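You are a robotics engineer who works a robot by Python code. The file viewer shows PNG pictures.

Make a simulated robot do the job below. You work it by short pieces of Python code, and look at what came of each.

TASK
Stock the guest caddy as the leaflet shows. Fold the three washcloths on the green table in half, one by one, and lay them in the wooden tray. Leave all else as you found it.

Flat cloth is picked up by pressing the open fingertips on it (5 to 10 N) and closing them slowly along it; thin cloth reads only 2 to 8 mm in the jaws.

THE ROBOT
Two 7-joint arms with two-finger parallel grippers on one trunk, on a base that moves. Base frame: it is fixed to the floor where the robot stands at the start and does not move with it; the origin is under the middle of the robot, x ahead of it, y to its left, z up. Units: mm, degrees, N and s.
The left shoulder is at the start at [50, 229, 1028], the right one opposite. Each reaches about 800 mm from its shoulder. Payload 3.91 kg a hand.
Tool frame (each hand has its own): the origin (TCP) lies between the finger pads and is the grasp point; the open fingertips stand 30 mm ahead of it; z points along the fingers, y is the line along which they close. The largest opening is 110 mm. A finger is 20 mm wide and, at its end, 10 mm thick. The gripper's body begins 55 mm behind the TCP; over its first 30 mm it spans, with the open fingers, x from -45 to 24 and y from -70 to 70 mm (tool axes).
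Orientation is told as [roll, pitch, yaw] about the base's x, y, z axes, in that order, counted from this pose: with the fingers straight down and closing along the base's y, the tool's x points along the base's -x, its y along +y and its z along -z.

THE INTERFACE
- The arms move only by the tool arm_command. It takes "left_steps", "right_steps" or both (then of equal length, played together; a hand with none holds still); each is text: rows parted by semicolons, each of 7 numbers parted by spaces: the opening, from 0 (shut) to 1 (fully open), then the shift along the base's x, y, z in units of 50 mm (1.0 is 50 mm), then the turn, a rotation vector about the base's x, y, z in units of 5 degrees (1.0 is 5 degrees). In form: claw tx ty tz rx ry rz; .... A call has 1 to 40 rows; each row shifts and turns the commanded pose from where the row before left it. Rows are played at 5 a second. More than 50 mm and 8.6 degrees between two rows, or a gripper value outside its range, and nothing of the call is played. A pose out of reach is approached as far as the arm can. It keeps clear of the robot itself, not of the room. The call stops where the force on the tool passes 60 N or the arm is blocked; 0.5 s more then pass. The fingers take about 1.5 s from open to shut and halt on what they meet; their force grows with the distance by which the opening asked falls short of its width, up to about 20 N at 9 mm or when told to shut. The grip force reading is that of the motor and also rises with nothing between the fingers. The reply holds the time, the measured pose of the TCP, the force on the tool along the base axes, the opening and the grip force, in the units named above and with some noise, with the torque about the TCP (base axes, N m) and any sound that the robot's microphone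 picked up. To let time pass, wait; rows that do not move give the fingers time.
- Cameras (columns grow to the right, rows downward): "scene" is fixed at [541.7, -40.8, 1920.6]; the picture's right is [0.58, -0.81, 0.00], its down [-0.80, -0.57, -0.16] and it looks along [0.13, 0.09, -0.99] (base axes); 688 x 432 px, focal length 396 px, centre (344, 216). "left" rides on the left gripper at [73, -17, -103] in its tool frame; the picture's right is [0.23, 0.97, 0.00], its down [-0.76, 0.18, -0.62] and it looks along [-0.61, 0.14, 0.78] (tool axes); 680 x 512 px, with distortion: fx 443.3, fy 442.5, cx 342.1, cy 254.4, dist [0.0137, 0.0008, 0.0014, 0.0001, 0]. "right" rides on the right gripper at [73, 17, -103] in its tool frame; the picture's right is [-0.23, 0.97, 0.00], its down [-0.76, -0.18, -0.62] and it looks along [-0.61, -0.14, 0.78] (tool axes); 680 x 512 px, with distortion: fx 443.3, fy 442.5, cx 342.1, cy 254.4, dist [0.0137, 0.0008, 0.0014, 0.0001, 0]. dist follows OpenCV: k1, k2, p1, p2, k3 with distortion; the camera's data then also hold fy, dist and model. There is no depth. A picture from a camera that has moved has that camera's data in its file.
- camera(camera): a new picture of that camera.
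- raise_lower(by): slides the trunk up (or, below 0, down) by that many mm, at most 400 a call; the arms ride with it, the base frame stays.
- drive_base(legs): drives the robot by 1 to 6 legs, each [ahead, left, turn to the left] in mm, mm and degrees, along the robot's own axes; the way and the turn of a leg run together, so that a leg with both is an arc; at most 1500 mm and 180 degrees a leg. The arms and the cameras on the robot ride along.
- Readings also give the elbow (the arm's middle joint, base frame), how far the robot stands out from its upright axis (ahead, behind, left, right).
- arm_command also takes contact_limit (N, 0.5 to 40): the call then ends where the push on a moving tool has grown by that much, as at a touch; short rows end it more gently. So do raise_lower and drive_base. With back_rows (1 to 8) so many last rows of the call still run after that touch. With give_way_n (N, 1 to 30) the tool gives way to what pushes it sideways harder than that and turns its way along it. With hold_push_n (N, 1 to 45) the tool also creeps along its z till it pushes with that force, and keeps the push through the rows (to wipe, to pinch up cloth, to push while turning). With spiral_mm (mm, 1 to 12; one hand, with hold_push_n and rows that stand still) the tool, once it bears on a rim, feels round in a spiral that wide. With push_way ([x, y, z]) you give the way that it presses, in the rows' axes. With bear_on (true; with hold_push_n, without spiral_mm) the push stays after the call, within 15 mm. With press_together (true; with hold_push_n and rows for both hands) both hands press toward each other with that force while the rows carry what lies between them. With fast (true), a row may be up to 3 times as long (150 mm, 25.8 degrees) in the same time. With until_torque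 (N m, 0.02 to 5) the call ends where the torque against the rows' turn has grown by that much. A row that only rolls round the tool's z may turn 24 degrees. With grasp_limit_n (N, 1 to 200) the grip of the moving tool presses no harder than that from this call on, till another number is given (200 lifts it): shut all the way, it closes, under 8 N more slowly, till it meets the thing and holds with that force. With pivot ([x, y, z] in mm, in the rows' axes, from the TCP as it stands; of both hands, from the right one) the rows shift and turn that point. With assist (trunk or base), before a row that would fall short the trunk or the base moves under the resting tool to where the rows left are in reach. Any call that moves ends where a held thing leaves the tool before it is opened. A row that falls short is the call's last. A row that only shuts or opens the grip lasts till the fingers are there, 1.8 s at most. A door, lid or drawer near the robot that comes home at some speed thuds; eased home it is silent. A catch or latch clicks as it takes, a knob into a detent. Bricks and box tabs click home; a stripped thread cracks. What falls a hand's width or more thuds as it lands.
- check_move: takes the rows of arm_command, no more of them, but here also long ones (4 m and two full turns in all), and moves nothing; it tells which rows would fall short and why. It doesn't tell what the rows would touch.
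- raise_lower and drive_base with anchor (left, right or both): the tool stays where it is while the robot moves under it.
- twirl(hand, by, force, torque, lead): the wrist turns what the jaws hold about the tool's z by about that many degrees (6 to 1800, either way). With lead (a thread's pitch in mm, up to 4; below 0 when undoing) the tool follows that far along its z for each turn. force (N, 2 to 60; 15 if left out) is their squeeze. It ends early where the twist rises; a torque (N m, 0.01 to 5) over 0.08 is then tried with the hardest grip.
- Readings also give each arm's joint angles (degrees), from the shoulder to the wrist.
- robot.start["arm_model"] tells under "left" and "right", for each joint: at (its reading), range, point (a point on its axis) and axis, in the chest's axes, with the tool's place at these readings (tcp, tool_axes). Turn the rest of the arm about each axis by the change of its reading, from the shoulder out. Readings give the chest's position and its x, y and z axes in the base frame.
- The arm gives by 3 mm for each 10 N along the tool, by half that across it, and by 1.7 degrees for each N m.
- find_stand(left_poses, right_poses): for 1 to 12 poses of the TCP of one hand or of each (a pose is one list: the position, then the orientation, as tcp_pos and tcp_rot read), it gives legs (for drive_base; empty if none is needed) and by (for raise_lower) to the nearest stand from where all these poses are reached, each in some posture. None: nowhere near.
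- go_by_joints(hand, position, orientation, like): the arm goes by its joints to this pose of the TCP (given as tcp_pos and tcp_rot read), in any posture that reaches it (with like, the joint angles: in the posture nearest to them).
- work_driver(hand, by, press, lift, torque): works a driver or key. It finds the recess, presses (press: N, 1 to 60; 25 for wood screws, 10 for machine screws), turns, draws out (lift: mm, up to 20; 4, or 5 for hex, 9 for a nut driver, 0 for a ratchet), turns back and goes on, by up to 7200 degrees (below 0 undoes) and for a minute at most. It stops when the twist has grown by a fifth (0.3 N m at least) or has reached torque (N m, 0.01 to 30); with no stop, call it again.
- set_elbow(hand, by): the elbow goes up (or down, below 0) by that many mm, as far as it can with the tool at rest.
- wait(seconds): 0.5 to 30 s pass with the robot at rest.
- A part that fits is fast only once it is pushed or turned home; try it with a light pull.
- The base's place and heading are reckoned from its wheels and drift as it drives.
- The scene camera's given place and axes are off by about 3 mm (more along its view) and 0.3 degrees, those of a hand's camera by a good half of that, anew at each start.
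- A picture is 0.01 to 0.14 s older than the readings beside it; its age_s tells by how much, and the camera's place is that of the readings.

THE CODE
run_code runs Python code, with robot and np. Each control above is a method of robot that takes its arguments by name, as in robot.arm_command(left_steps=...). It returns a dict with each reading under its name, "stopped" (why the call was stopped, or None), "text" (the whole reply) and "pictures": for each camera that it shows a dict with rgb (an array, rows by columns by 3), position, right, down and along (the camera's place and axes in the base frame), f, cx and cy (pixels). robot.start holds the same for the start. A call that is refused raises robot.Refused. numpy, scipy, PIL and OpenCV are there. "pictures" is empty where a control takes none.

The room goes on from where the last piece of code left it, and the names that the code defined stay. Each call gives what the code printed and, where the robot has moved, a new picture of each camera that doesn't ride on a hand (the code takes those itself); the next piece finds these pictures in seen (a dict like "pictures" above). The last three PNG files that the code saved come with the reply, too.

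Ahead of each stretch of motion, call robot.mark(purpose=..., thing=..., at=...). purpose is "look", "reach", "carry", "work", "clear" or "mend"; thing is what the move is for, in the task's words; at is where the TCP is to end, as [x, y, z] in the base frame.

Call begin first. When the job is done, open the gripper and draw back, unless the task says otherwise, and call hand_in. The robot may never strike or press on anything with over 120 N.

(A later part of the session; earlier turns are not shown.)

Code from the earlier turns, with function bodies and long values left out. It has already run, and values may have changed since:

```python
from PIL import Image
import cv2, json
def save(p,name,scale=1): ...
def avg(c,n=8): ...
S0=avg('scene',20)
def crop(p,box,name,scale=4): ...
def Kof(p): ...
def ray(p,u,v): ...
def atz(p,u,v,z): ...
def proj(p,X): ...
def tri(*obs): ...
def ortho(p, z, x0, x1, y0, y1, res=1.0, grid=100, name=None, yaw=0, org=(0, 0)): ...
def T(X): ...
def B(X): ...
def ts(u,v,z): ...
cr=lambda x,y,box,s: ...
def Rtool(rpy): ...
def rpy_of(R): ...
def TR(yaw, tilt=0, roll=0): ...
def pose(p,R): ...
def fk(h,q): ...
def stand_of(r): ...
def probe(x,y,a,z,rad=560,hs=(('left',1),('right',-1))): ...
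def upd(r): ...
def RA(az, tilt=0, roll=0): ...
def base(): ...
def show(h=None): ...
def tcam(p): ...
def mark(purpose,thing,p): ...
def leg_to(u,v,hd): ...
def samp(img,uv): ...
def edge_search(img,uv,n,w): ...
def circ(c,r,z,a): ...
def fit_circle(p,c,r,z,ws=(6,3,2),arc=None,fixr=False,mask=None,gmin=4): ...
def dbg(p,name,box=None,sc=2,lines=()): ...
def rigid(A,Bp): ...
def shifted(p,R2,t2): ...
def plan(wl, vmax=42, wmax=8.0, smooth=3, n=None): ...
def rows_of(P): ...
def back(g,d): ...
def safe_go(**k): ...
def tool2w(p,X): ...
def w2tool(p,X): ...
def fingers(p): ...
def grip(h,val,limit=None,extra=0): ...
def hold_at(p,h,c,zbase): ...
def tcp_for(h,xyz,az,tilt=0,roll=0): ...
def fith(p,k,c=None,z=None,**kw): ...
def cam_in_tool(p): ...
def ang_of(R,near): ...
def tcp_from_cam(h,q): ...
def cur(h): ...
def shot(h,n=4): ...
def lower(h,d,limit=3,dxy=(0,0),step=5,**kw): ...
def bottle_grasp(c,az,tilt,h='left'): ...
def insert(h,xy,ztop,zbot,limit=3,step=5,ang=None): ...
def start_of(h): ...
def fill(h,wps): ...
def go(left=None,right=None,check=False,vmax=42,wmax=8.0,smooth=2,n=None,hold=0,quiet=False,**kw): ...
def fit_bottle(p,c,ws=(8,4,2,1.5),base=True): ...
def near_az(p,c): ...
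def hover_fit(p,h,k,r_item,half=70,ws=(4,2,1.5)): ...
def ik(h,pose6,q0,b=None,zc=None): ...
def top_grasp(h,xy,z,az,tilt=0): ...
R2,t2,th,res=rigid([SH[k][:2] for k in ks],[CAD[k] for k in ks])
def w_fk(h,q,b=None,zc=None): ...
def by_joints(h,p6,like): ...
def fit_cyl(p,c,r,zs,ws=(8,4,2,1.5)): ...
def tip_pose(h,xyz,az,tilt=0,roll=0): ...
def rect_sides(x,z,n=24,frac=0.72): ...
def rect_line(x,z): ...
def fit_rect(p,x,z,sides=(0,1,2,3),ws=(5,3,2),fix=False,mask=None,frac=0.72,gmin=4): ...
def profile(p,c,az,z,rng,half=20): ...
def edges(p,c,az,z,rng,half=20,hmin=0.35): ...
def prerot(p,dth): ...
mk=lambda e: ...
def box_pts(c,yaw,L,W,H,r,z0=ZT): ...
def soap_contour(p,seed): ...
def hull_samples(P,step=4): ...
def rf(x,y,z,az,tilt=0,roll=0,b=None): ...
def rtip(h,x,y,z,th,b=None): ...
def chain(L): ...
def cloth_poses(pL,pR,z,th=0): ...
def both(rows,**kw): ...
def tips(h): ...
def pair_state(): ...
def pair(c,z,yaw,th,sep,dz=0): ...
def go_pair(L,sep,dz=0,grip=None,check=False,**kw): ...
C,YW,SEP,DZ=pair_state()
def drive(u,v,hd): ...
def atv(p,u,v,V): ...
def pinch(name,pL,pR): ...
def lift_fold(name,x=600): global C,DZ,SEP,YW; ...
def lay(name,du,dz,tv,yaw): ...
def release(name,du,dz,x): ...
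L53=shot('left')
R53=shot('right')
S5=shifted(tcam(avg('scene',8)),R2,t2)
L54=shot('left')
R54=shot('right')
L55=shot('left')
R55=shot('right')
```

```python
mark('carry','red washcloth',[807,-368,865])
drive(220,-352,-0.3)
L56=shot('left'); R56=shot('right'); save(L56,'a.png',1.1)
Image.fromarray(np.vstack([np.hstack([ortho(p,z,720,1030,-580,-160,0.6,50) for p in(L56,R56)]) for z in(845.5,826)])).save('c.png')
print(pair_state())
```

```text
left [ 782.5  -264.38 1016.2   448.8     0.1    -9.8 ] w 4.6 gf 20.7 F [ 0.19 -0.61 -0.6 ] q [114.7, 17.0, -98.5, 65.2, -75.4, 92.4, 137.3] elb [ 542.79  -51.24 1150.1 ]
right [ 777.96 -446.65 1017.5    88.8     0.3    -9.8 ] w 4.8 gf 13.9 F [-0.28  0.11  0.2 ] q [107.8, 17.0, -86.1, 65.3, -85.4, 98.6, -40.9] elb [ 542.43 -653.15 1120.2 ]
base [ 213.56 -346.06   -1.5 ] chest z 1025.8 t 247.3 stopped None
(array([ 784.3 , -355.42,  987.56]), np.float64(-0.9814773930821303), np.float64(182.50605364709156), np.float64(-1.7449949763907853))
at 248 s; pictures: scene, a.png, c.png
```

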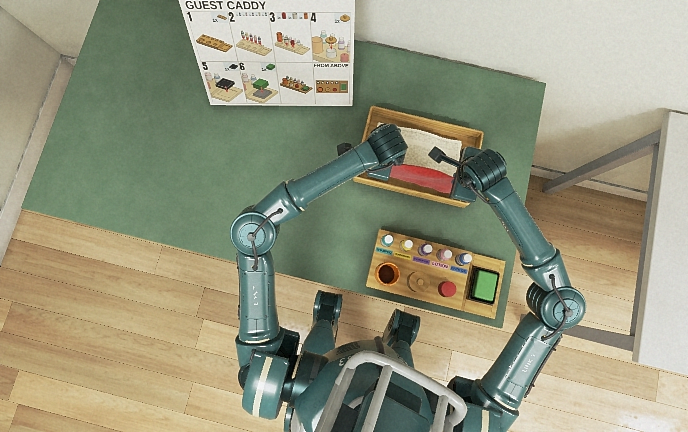

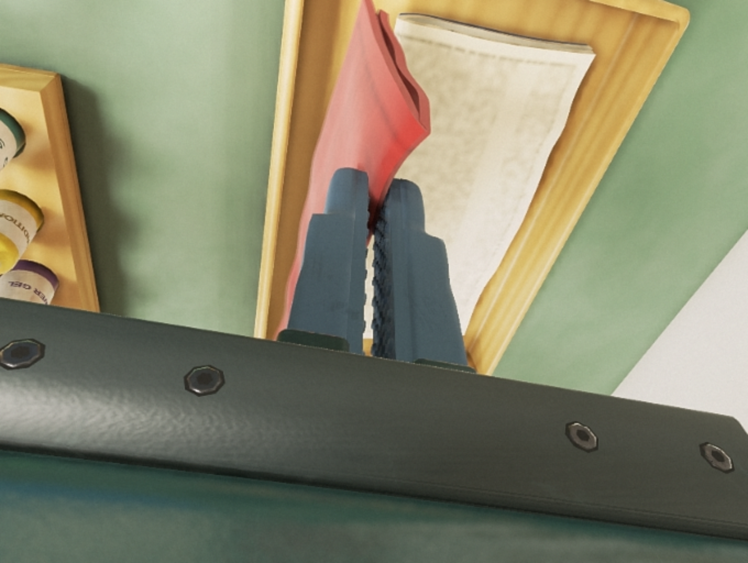

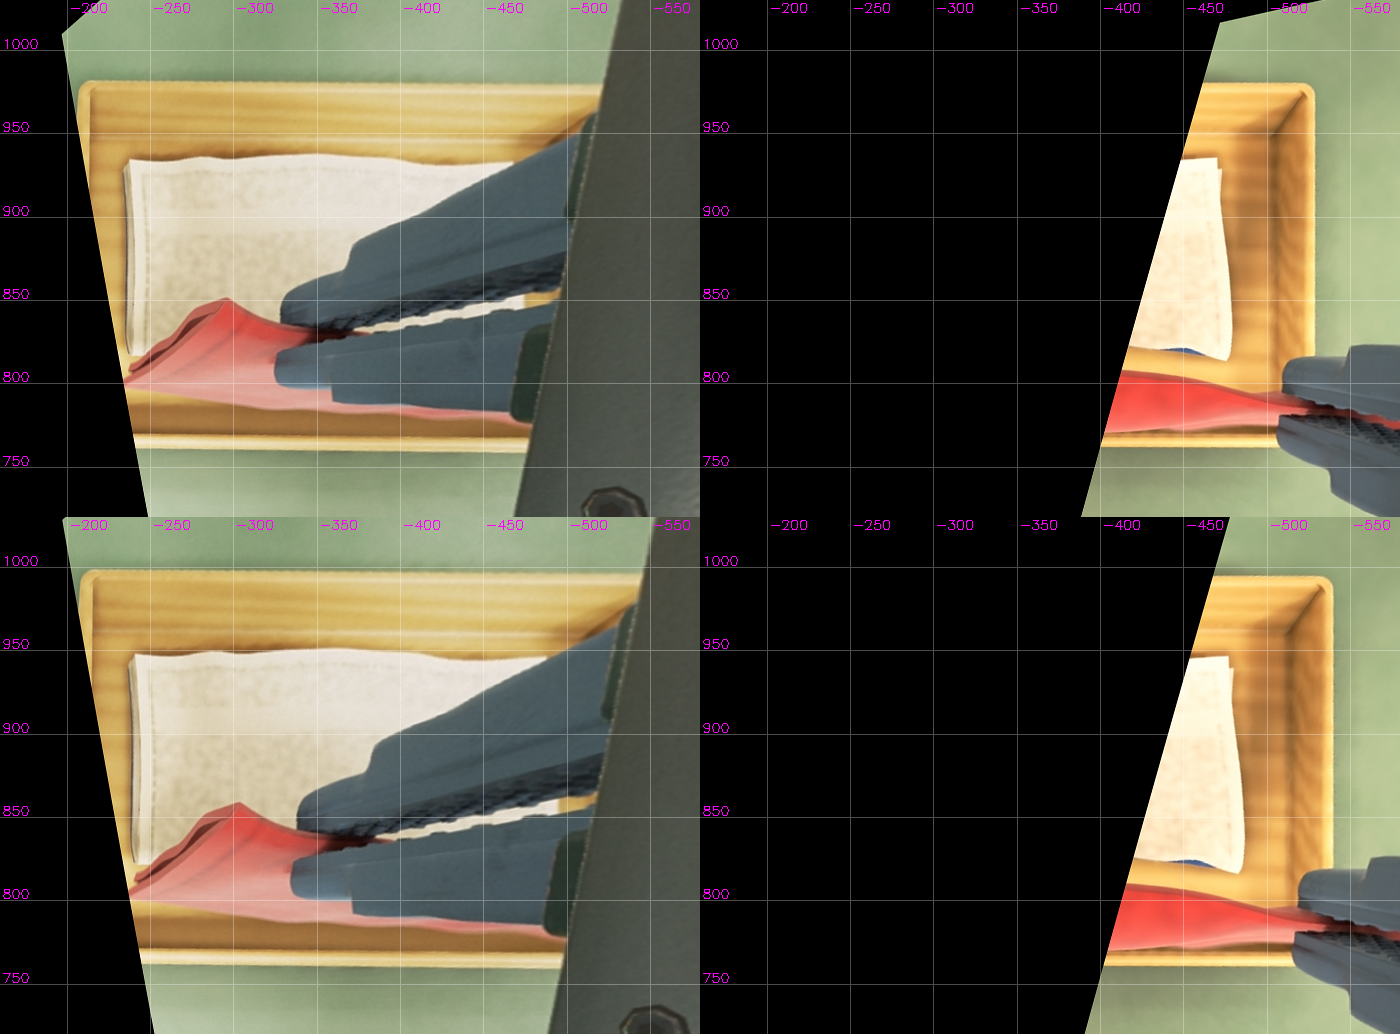

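```python
TV=-362.5; TYAW=-0.4
lay('red washcloth',-10,19,TV,TYAW)
L57=shot('left'); R57=shot('right'); save(L57,'a.png',1.3); save(R57,'b.png',1.3)
```

```text
left [ 812.68 -271.6   865.1   449.8     0.3   -35.  ] w 4.4 gf 20.0 F [ 0.33 -0.24 -0.4 ] q [106.3, 22.1, -113.9, 88.9, -109.6, 60.8, 166.6] elb [ 552.63  -23.94 1102.  ]
base [ 213.47 -346.02   -1.5 ] chest z 1026.7 t 253.7 stopped None
right [ 810.96 -453.28  866.3    89.2    -0.    -34.7 ] w 4.8 gf 13.5 F [-0.04 -0.09  0.4 ] q [96.2, 26.5, -99.9, 89.1, -116.9, 68.2, -20.2] elb [ 539.28 -701.43 1054.  ]
base [ 213.47 -346.02   -1.5 ] chest z 1026.7 t 253.7 stopped None
(array([ 828.49, -363.02,  840.75]), np.float64(-0.1050047755313841), np.float64(182.98615259837734), np.float64(-2.1762043285632444))
at 254 s; pictures: scene, a.png, b.png
```

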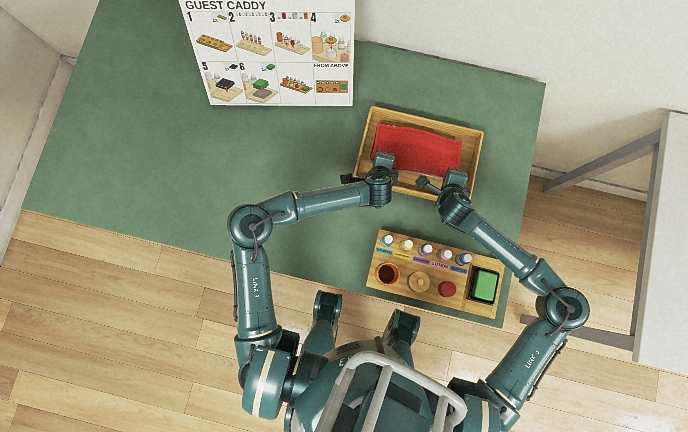

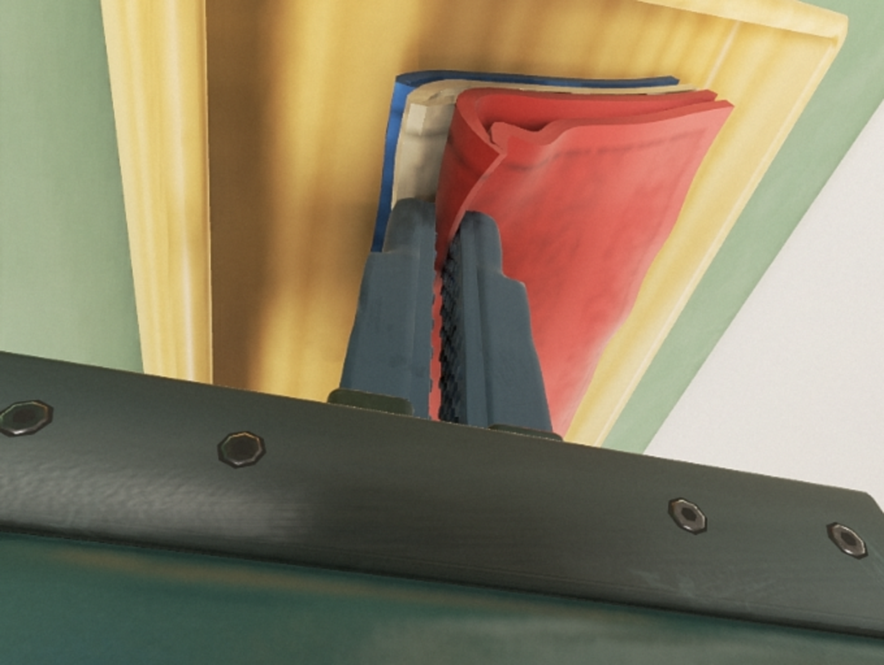

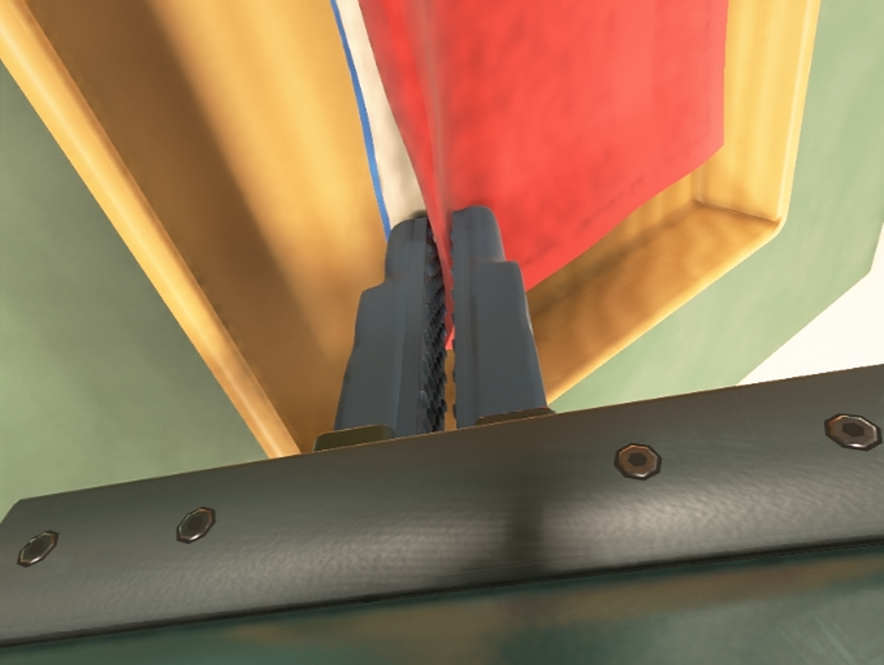

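```python
mark('clear','red washcloth',[760,-362,985])
both([0.16])
P1=pair((808,TV),852,TYAW,35,SEP,DZ); P2=pair((798,TV),892,TYAW,24,SEP,DZ); P3=pair((770,TV),955,TYAW,0,440,0)
safe_go(left=[[*P1[0],0.16],[*P2[0],0.35],[*P3[0],1]],right=[[*P1[1],0.16],[*P2[1],0.35],[*P3[1],1]],vmax=[10,22,30],wmax=6,hold=2)
L58=shot('left'); save(L58,'a.png',1.4)
S6=avg('scene',12); crop(S6,(335,85,545,335),'b.png',4.5)
S6t=shifted(tcam(S6),R2,t2); ortho(S6t,835,720,1040,-580,-160,0.4,50,'c.png')
```

```text
left [ 812.62 -271.47  864.9   449.8     0.3   -35.  ] w 17.4 gf 0.1 F [-0.04 -0.09 -0.5 ] q [106.3, 22.1, -113.9, 88.9, -109.6, 60.8, 166.6] elb [ 552.63  -23.94 1102.  ]
right [ 810.09 -453.04  866.1    89.6     0.1   -35.  ] w 17.8 gf 0.1 F [-0.2  -0.24  0.3 ] q [96.2, 26.7, -99.9, 89.6, -117.2, 68.0, -20.1] elb [ 538.16 -703.14 1053.9 ]
base [ 213.47 -346.02   -1.5 ] chest z 1026.7 t 254.4 stopped None
  > left_mean force: [0.21, -0.09, -0.61]
  > right_mean force: [-0.2, -0.03, 0.24]
left [ 773.01 -142.43  985.3   449.3    -0.2    -0.1 ] w 110.0 gf 0.1 F [ 0.24 -0.2  -0.4 ] q [114.3, 31.1, -104.5, 67.9, -70.2, 96.2, 125.8] elb [ 521.99   20.63 1134.9 ]
base [ 213.47 -346.02   -1.5 ] chest z 1026.2 t 257.4 stopped None
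right [ 768.29 -582.04  985.3    89.6    -0.1     0.1 ] w 110.0 gf 0.1 F [-0.41  0.06 -0.1 ] q [106.3, 32.1, -90.7, 66.4, -80.4, 103.0, -55.5] elb [ 516.25 -728.84 1103.1 ]
base [ 213.47 -346.02   -1.5 ] chest z 1026.2 t 257.4 stopped None
  > left_mean force: [0.4, -0.01, -0.42]
  > right_mean force: [-0.49, -0.3, -0.01]
at 257 s; pictures: scene, a.png, b.png, c.png
```

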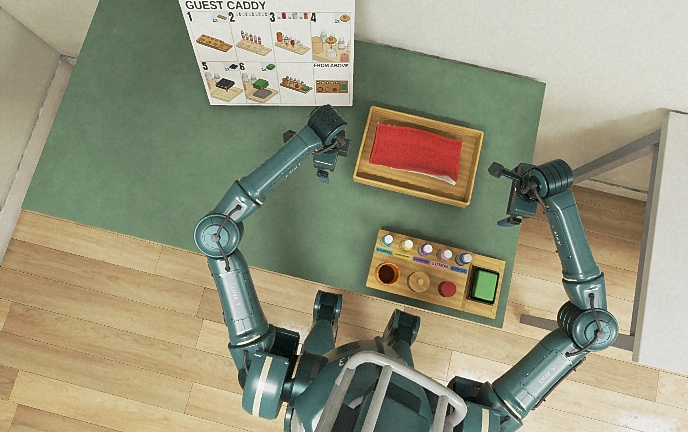

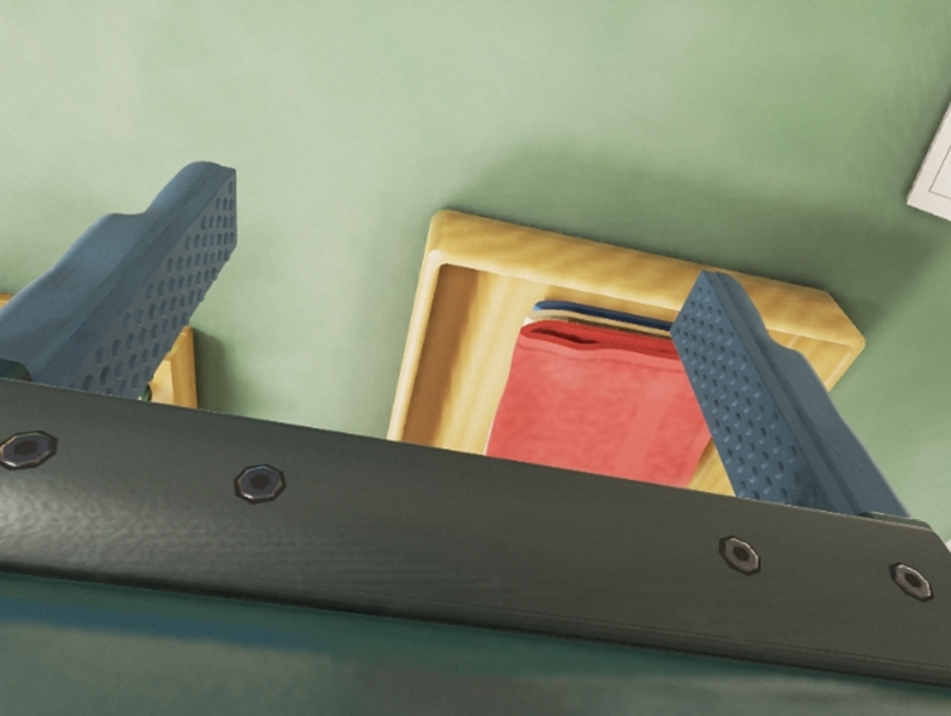

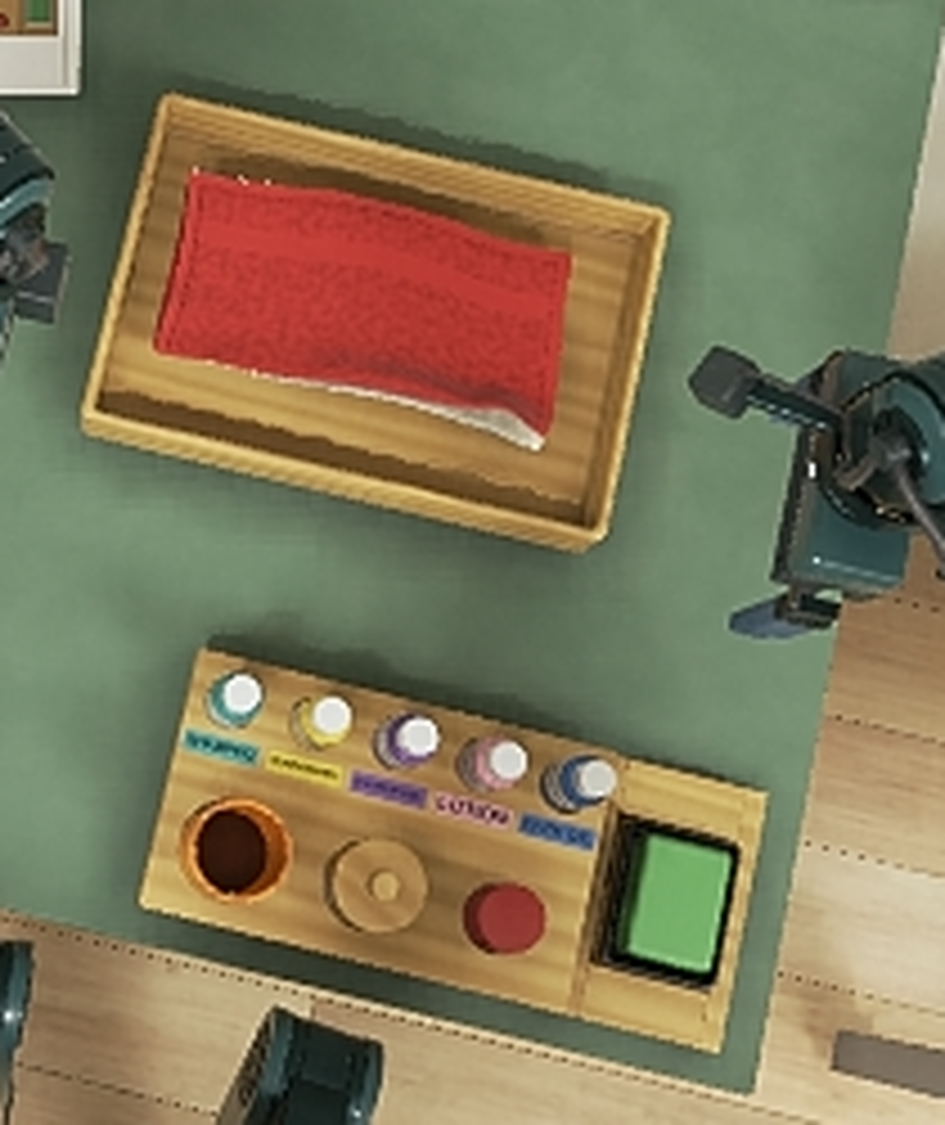

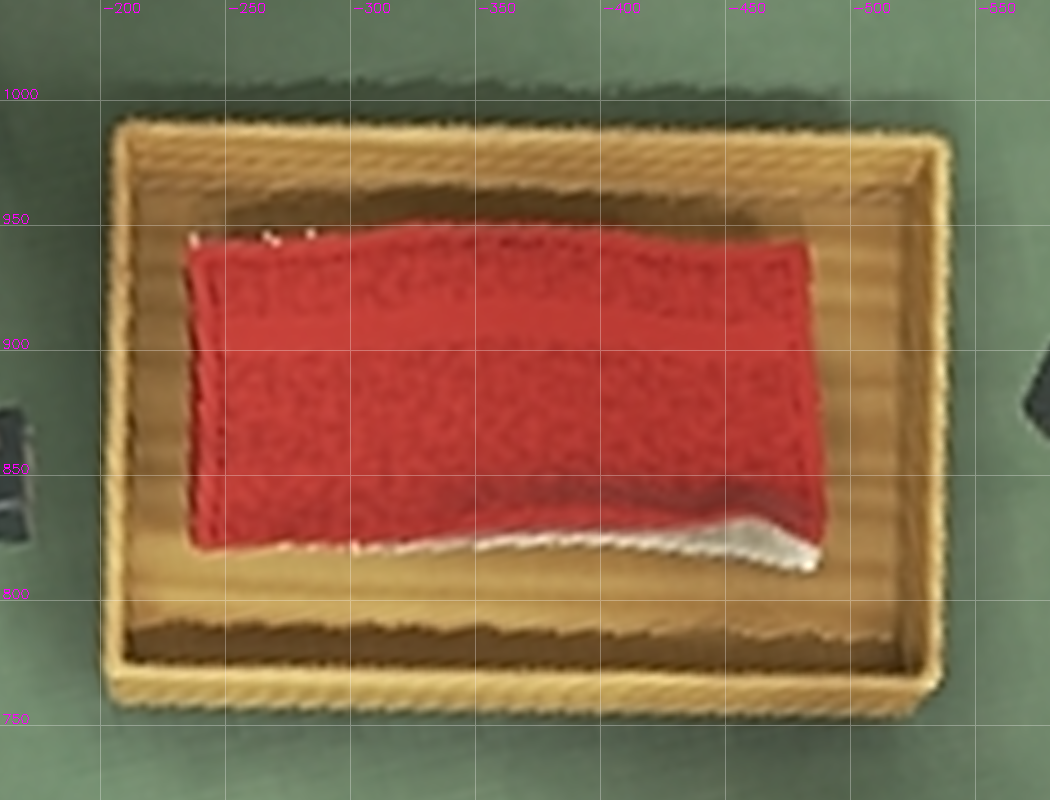

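```python
upd(robot.wait(seconds=3))
S7=avg('scene',12); L59=shot('left')
S7t=shifted(tcam(S7),R2,t2)
Image.fromarray(np.vstack([ortho(p,835,790,900,-520,-220,0.25,50) for p in (S6t,S7t)])).save('a.png')
crop(L59,(320,190,540,350),'b.png',5)
```

```text
at 260 s; pictures: scene, a.png, b.png
```

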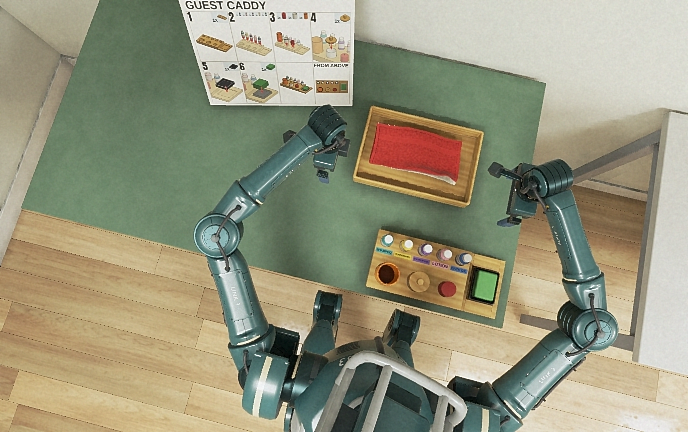

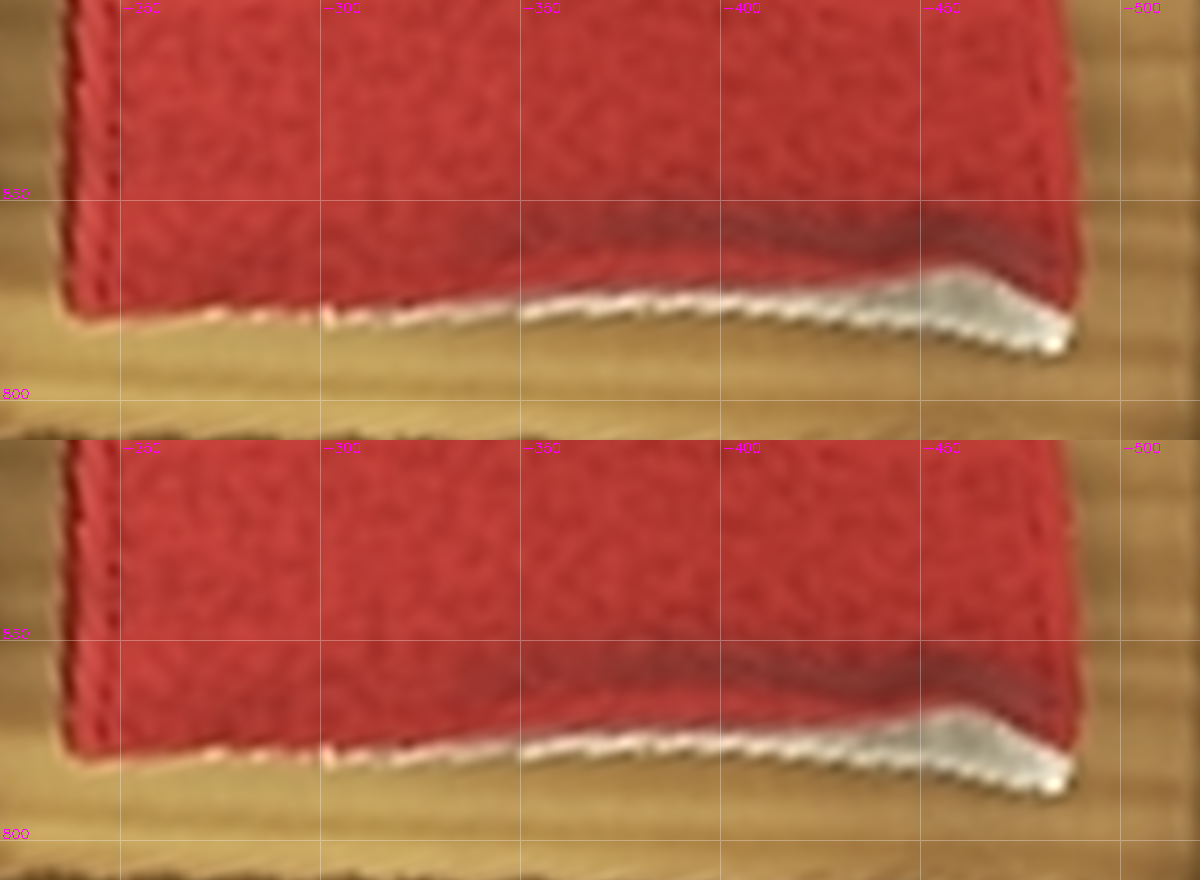

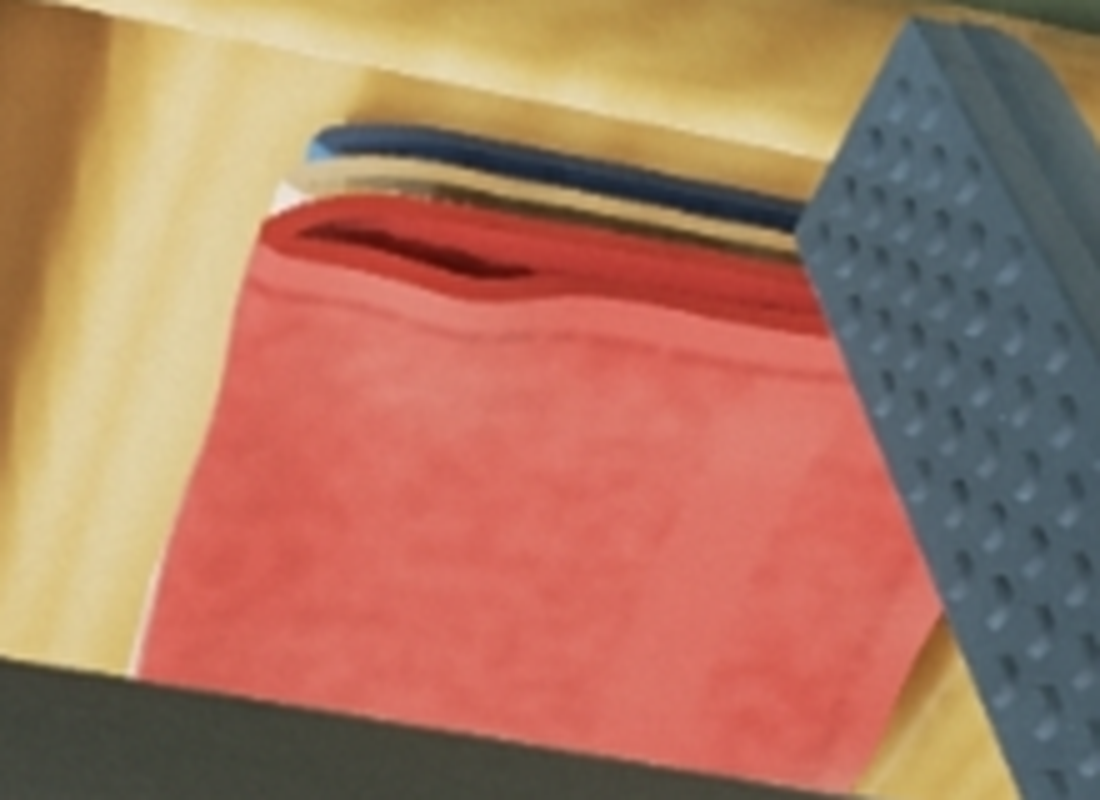

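```python
t1=tip_pose('right',[862,-442,872],89.6)
mark('mend','red washcloth',tip_pose('right',[826,-442,839],89.6))
safe_go(right=[[*tip_pose('right',[845,-470,915],89.6),0.25],[*t1,0.02]],vmax=[22,16],hold=2)
R60=shot('right'); save(R60,'a.png',1.8)
```

```text
Traceback (most recent call last):
  File "code101", line 4, in <module>
    safe_go(right=[[*tip_pose('right',[845,-470,915],89.6),0.25],[*t1,0.02]],vmax=[22,16],hold=2)
    ~~~~~~~^^^^^^^^^^^^^^^^^^^^^^^^^^^^^^^^^^^^^^^^^^^^^^^^^^^^^^^^^^^^^^^^^^^^^^^^^^^^^^^^^^^^^^
  File "code14", line 6, in safe_go
    if 'every row is in reach' not in c['text']: raise RuntimeError(c['text'])
                                                 ^^^^^^^^^^^^^^^^^^^^^^^^^^^^^
RuntimeError: right hand would fall short: row 10, 11 (row 10: the arm is stretched; short by 17.0 mm and 0.0 degrees; no clear posture reaches the last pose from here; it does with the base 100.0 mm ahead and 0.0 to the left; it does with the tool turned by [27.0, -12.0, 0.0] degrees about the base axes; with assist the robot looks for a place from which the rows are in reach)
at 260 s; pictures: scene
```

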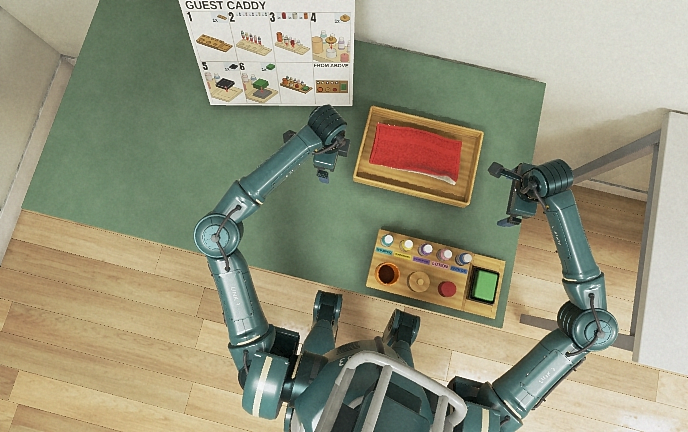

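```python
sp=lambda u,v,z:tip_pose('right',[u,v,z],89.6,0,-12)
mark('mend','red washcloth',sp(826,-442,841))
safe_go(right=[[*sp(845,-470,915),0.25],[*sp(864,-442,874),0.02]],vmax=[22,16],hold=2)
R60=shot('right'); save(R60,'a.png',1.8)
```

```text
right [ 857.35 -441.79  902.9    89.4     0.1   -11.9 ] w 2.7 gf 0.1 F [-0.48 -0.13  0.1 ] q [97.9, 7.1, -94.5, 44.0, -89.0, 83.6, -53.5] elb [ 563.45 -600.06 1067.  ]
base [ 213.47 -346.02   -1.5 ] chest z 1025.6 t 263.3 stopped None
  > left_mean force: [0.39, 0.03, -0.41]
  > right_mean force: [-0.44, -0.08, 0.14]
at 263 s; pictures: scene, a.png
```

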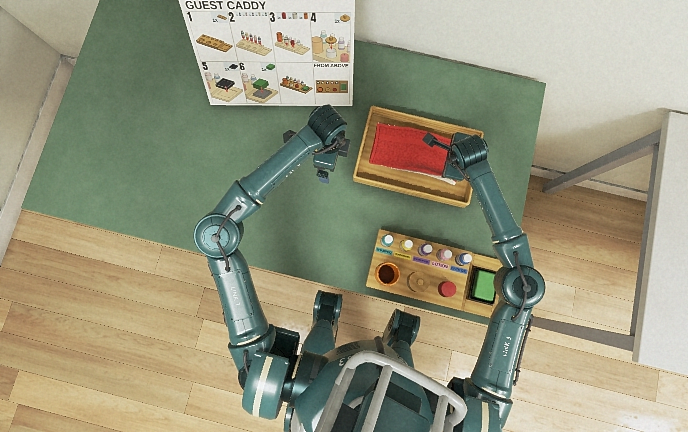

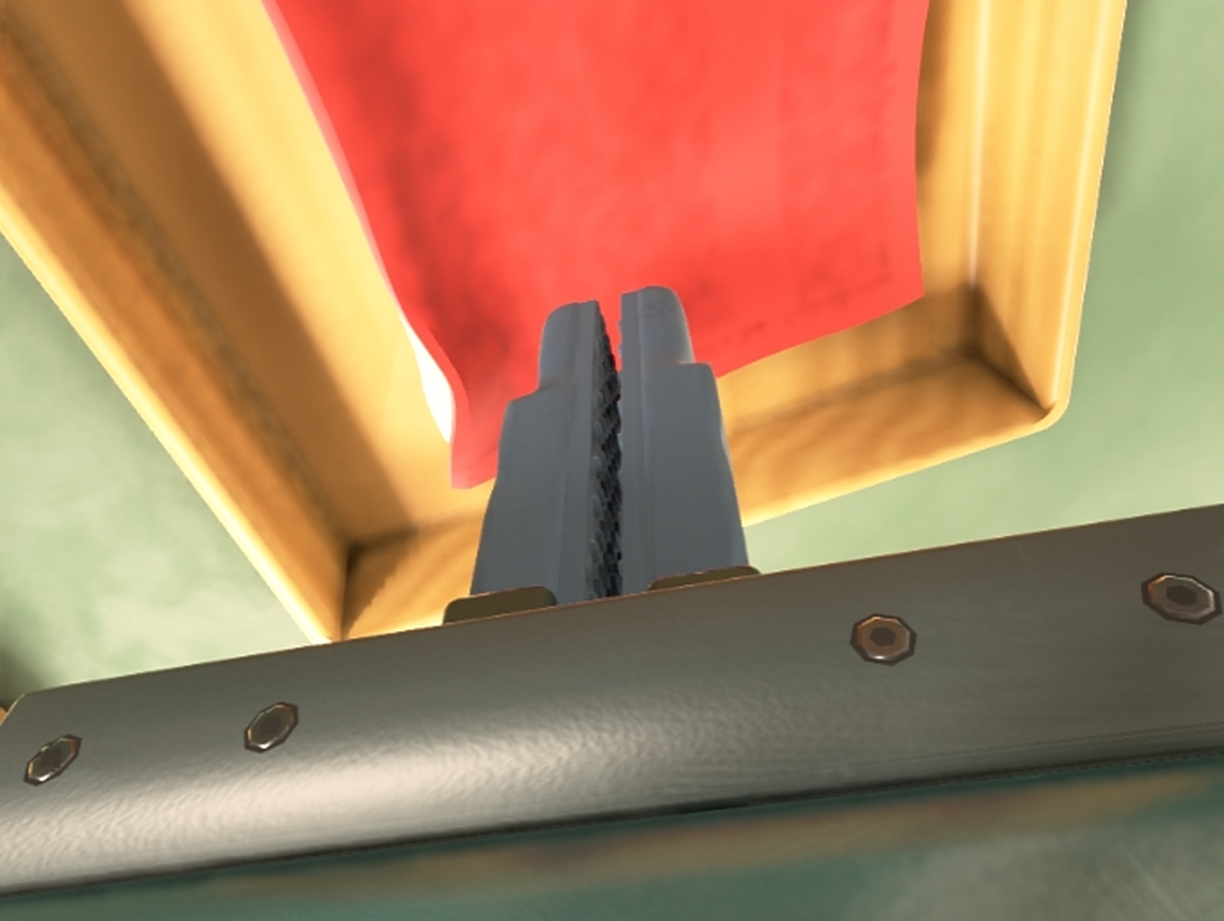

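```python
off=atz(R60,1055/1.8,420/1.8,845.5)-atz(S7t,*proj(S7t,[985.5,-537,835])[0],845.5); print('offset',off)
S7h=shifted(S7t,np.eye(2),off[:2])
print('fold corner',tri((R60,453/1.8,486/1.8),(S7h,*proj(S7t,[821,-488,835])[0])))
print('free corner',tri((R60,922/1.8,295/1.8),(S7h,*proj(S7t,[943,-482,835])[0])))
print('edge at 845',[atz(R60,x/1.8,y/1.8,845) for x,y in((350,190),(400,310),(450,385),(455,420))])
```

```text
offset [-2.77  7.9   0.  ]
fold corner (array([ 815.9 , -479.09,  848.68]), [2.6, 2.6])
free corner (array([ 935.87, -471.03,  848.36]), [1.2, 1.2])
edge at 845 [array([ 823.74, -410.51,  845.  ]), array([ 822.79, -436.47,  845.  ]), array([ 825.98, -457.11,  845.  ]), array([ 823.71, -466.31,  845.  ])]
at 263 s; pictures: none, as the robot has not moved
```

```python
mark('mend','red washcloth',sp(828,-442,840))
safe_go(right=[[*sp(857,-442,846),0.02],[*sp(829,-442,843),0.02]],vmax=[10,6],smooth=1.5)
r=go(right=[[*sp(827,-442,832),0.02]],vmax=2.5,smooth=0.01,contact_limit=3); print('tips',tips('right'))
R61=shot('right'); save(R61,'b.png',1.2)
t=tips('right')
mark('clear','red washcloth',[768,-582,985])
safe_go(right=[[*sp(t[0],-442,885),0.02],[*P3[1],1]],vmax=[18,28],hold=2)
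S8=avg('scene',12); S8t=shifted(tcam(S8),R2,t2); ortho(S8t,835,720,1040,-580,-160,0.4,50,'c.png')
```

```text
right [ 823.35 -441.43  871.9    89.3     0.1   -11.9 ] w 2.7 gf 0.0 F [-0.48 -0.13  0.4 ] q [96.3, 14.5, -95.9, 61.4, -91.2, 80.9, -43.3] elb [ 559.2  -640.58 1057.  ]
base [ 213.47 -346.02   -1.5 ] chest z 1025.6 t 265.5 stopped None
right [ 820.32 -440.65  861.5    89.4    -0.    -11.9 ] w 1.7 gf 0.1 F [-0.78  0.2   0.8 ] q [95.5, 15.0, -96.3, 62.6, -91.8, 80.0, -42.4] elb [ 559.33 -642.68 1052.1 ]
base [ 213.47 -346.02   -1.5 ] chest z 1025.6 t 267.0 stopped None
tips [ 826.85 -441.71  832.22]
right [ 767.96 -581.26  985.2    89.4    -0.2     0.  ] w 110.0 gf 0.1 F [-0.72  0.07 -0.1 ] q [106.6, 32.1, -91.0, 66.6, -80.2, 102.8, -55.2] elb [ 515.19 -728.53 1103.1 ]
base [ 213.47 -346.02   -1.5 ] chest z 1025.6 t 269.7 stopped None
  > left_mean force: [0.38, 0.02, -0.48]
  > right_mean force: [-0.75, -0.33, 0.08]
at 270 s; pictures: scene, b.png, c.png
```

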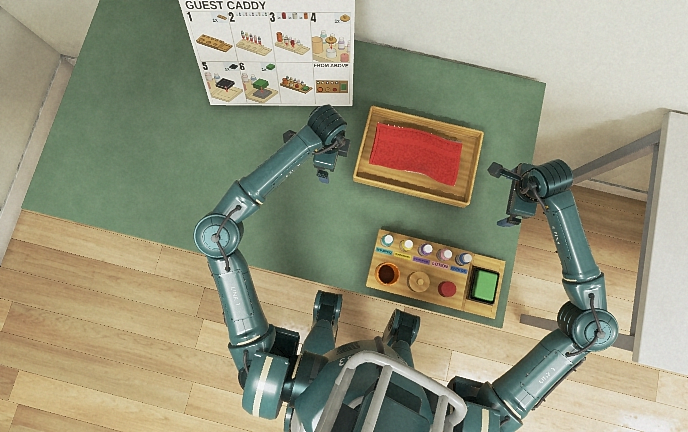

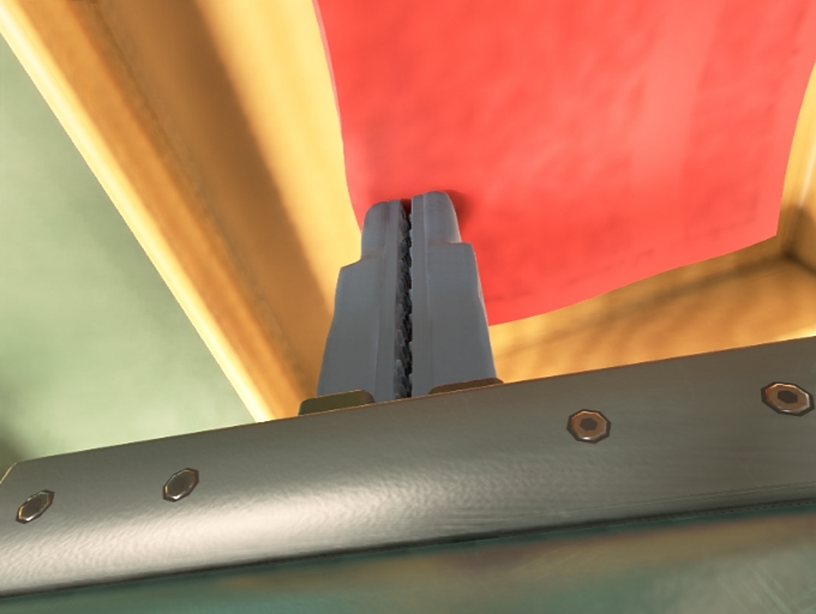

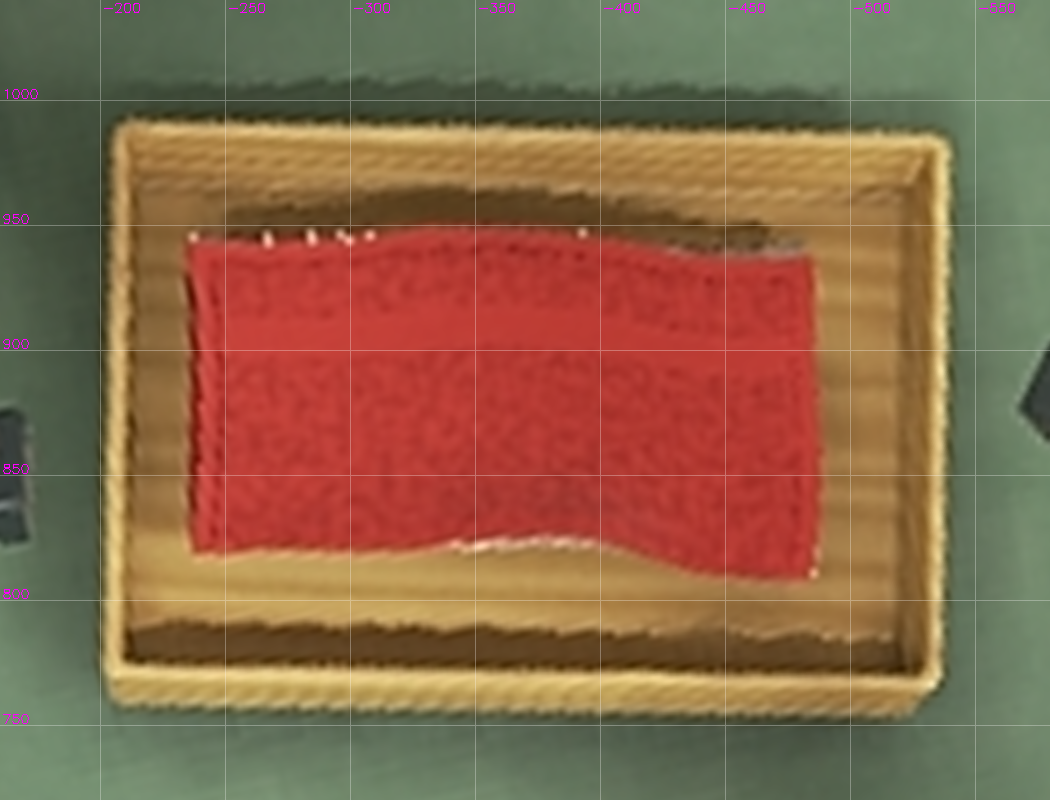

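```python
def shift_of(box):
    x0,y0,x1,y1=box; a=S0['rgb'][y0:y1,x0:x1].mean(2).astype(np.float32); b=S8['rgb'][y0-4:y1+4,x0-4:x1+4].mean(2).astype(np.float32)
    m=cv2.matchTemplate(b,a,cv2.TM_CCOEFF_NORMED); i=np.unravel_index(m.argmax(),m.shape); return (int(i[1]-4),int(i[0]-4)),round(float(m.max()),2)
for n,b in dict(leaflet=(190,10,340,95),tray_back=(465,122,492,140),tray_front=(455,196,478,212),caddy_left=(362,280,376,294),caddy_right=(490,254,512,268)).items(): print(n,shift_of(b))
a=Image.fromarray(S8['rgb'].astype(np.uint8))
im=Image.new('RGB',(1500,760),'white'); im.paste(a.crop((358,218,515,325)).resize((1099,749),Image.LANCZOS),(0,0)); im.paste(a.crop((278,60,353,105)).resize((400,240),Image.LANCZOS),(1100,0)); im.save('a.png')
```

```text
leaflet ((0, 0), 0.99)
tray_back ((0, 0), 0.99)
tray_front ((0, 0), 0.97)
caddy_left ((0, 0), 0.98)
caddy_right ((0, 0), 0.98)
at 270 s; pictures: a.png
```

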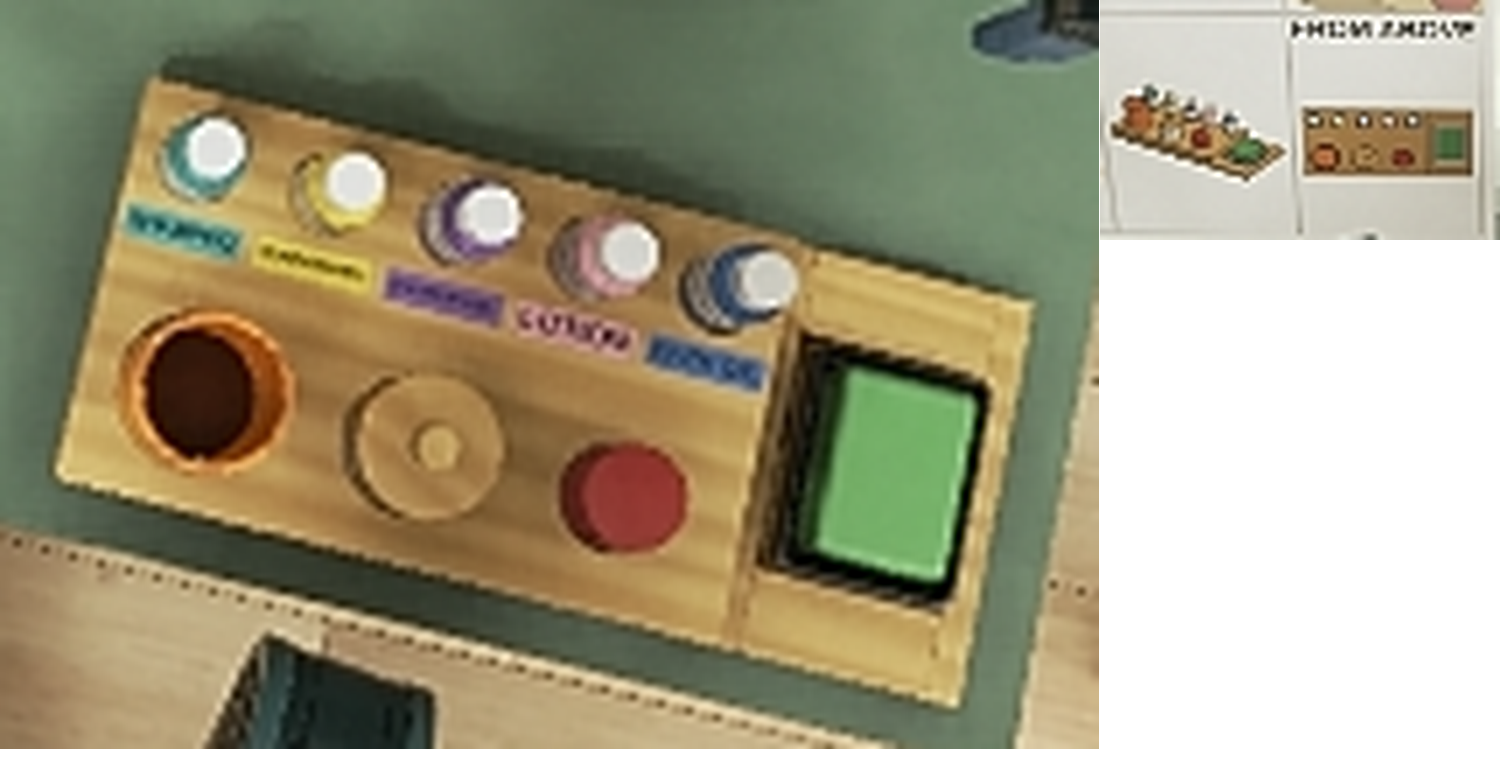

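Request:
hand_in()

```text
Handed in.
```

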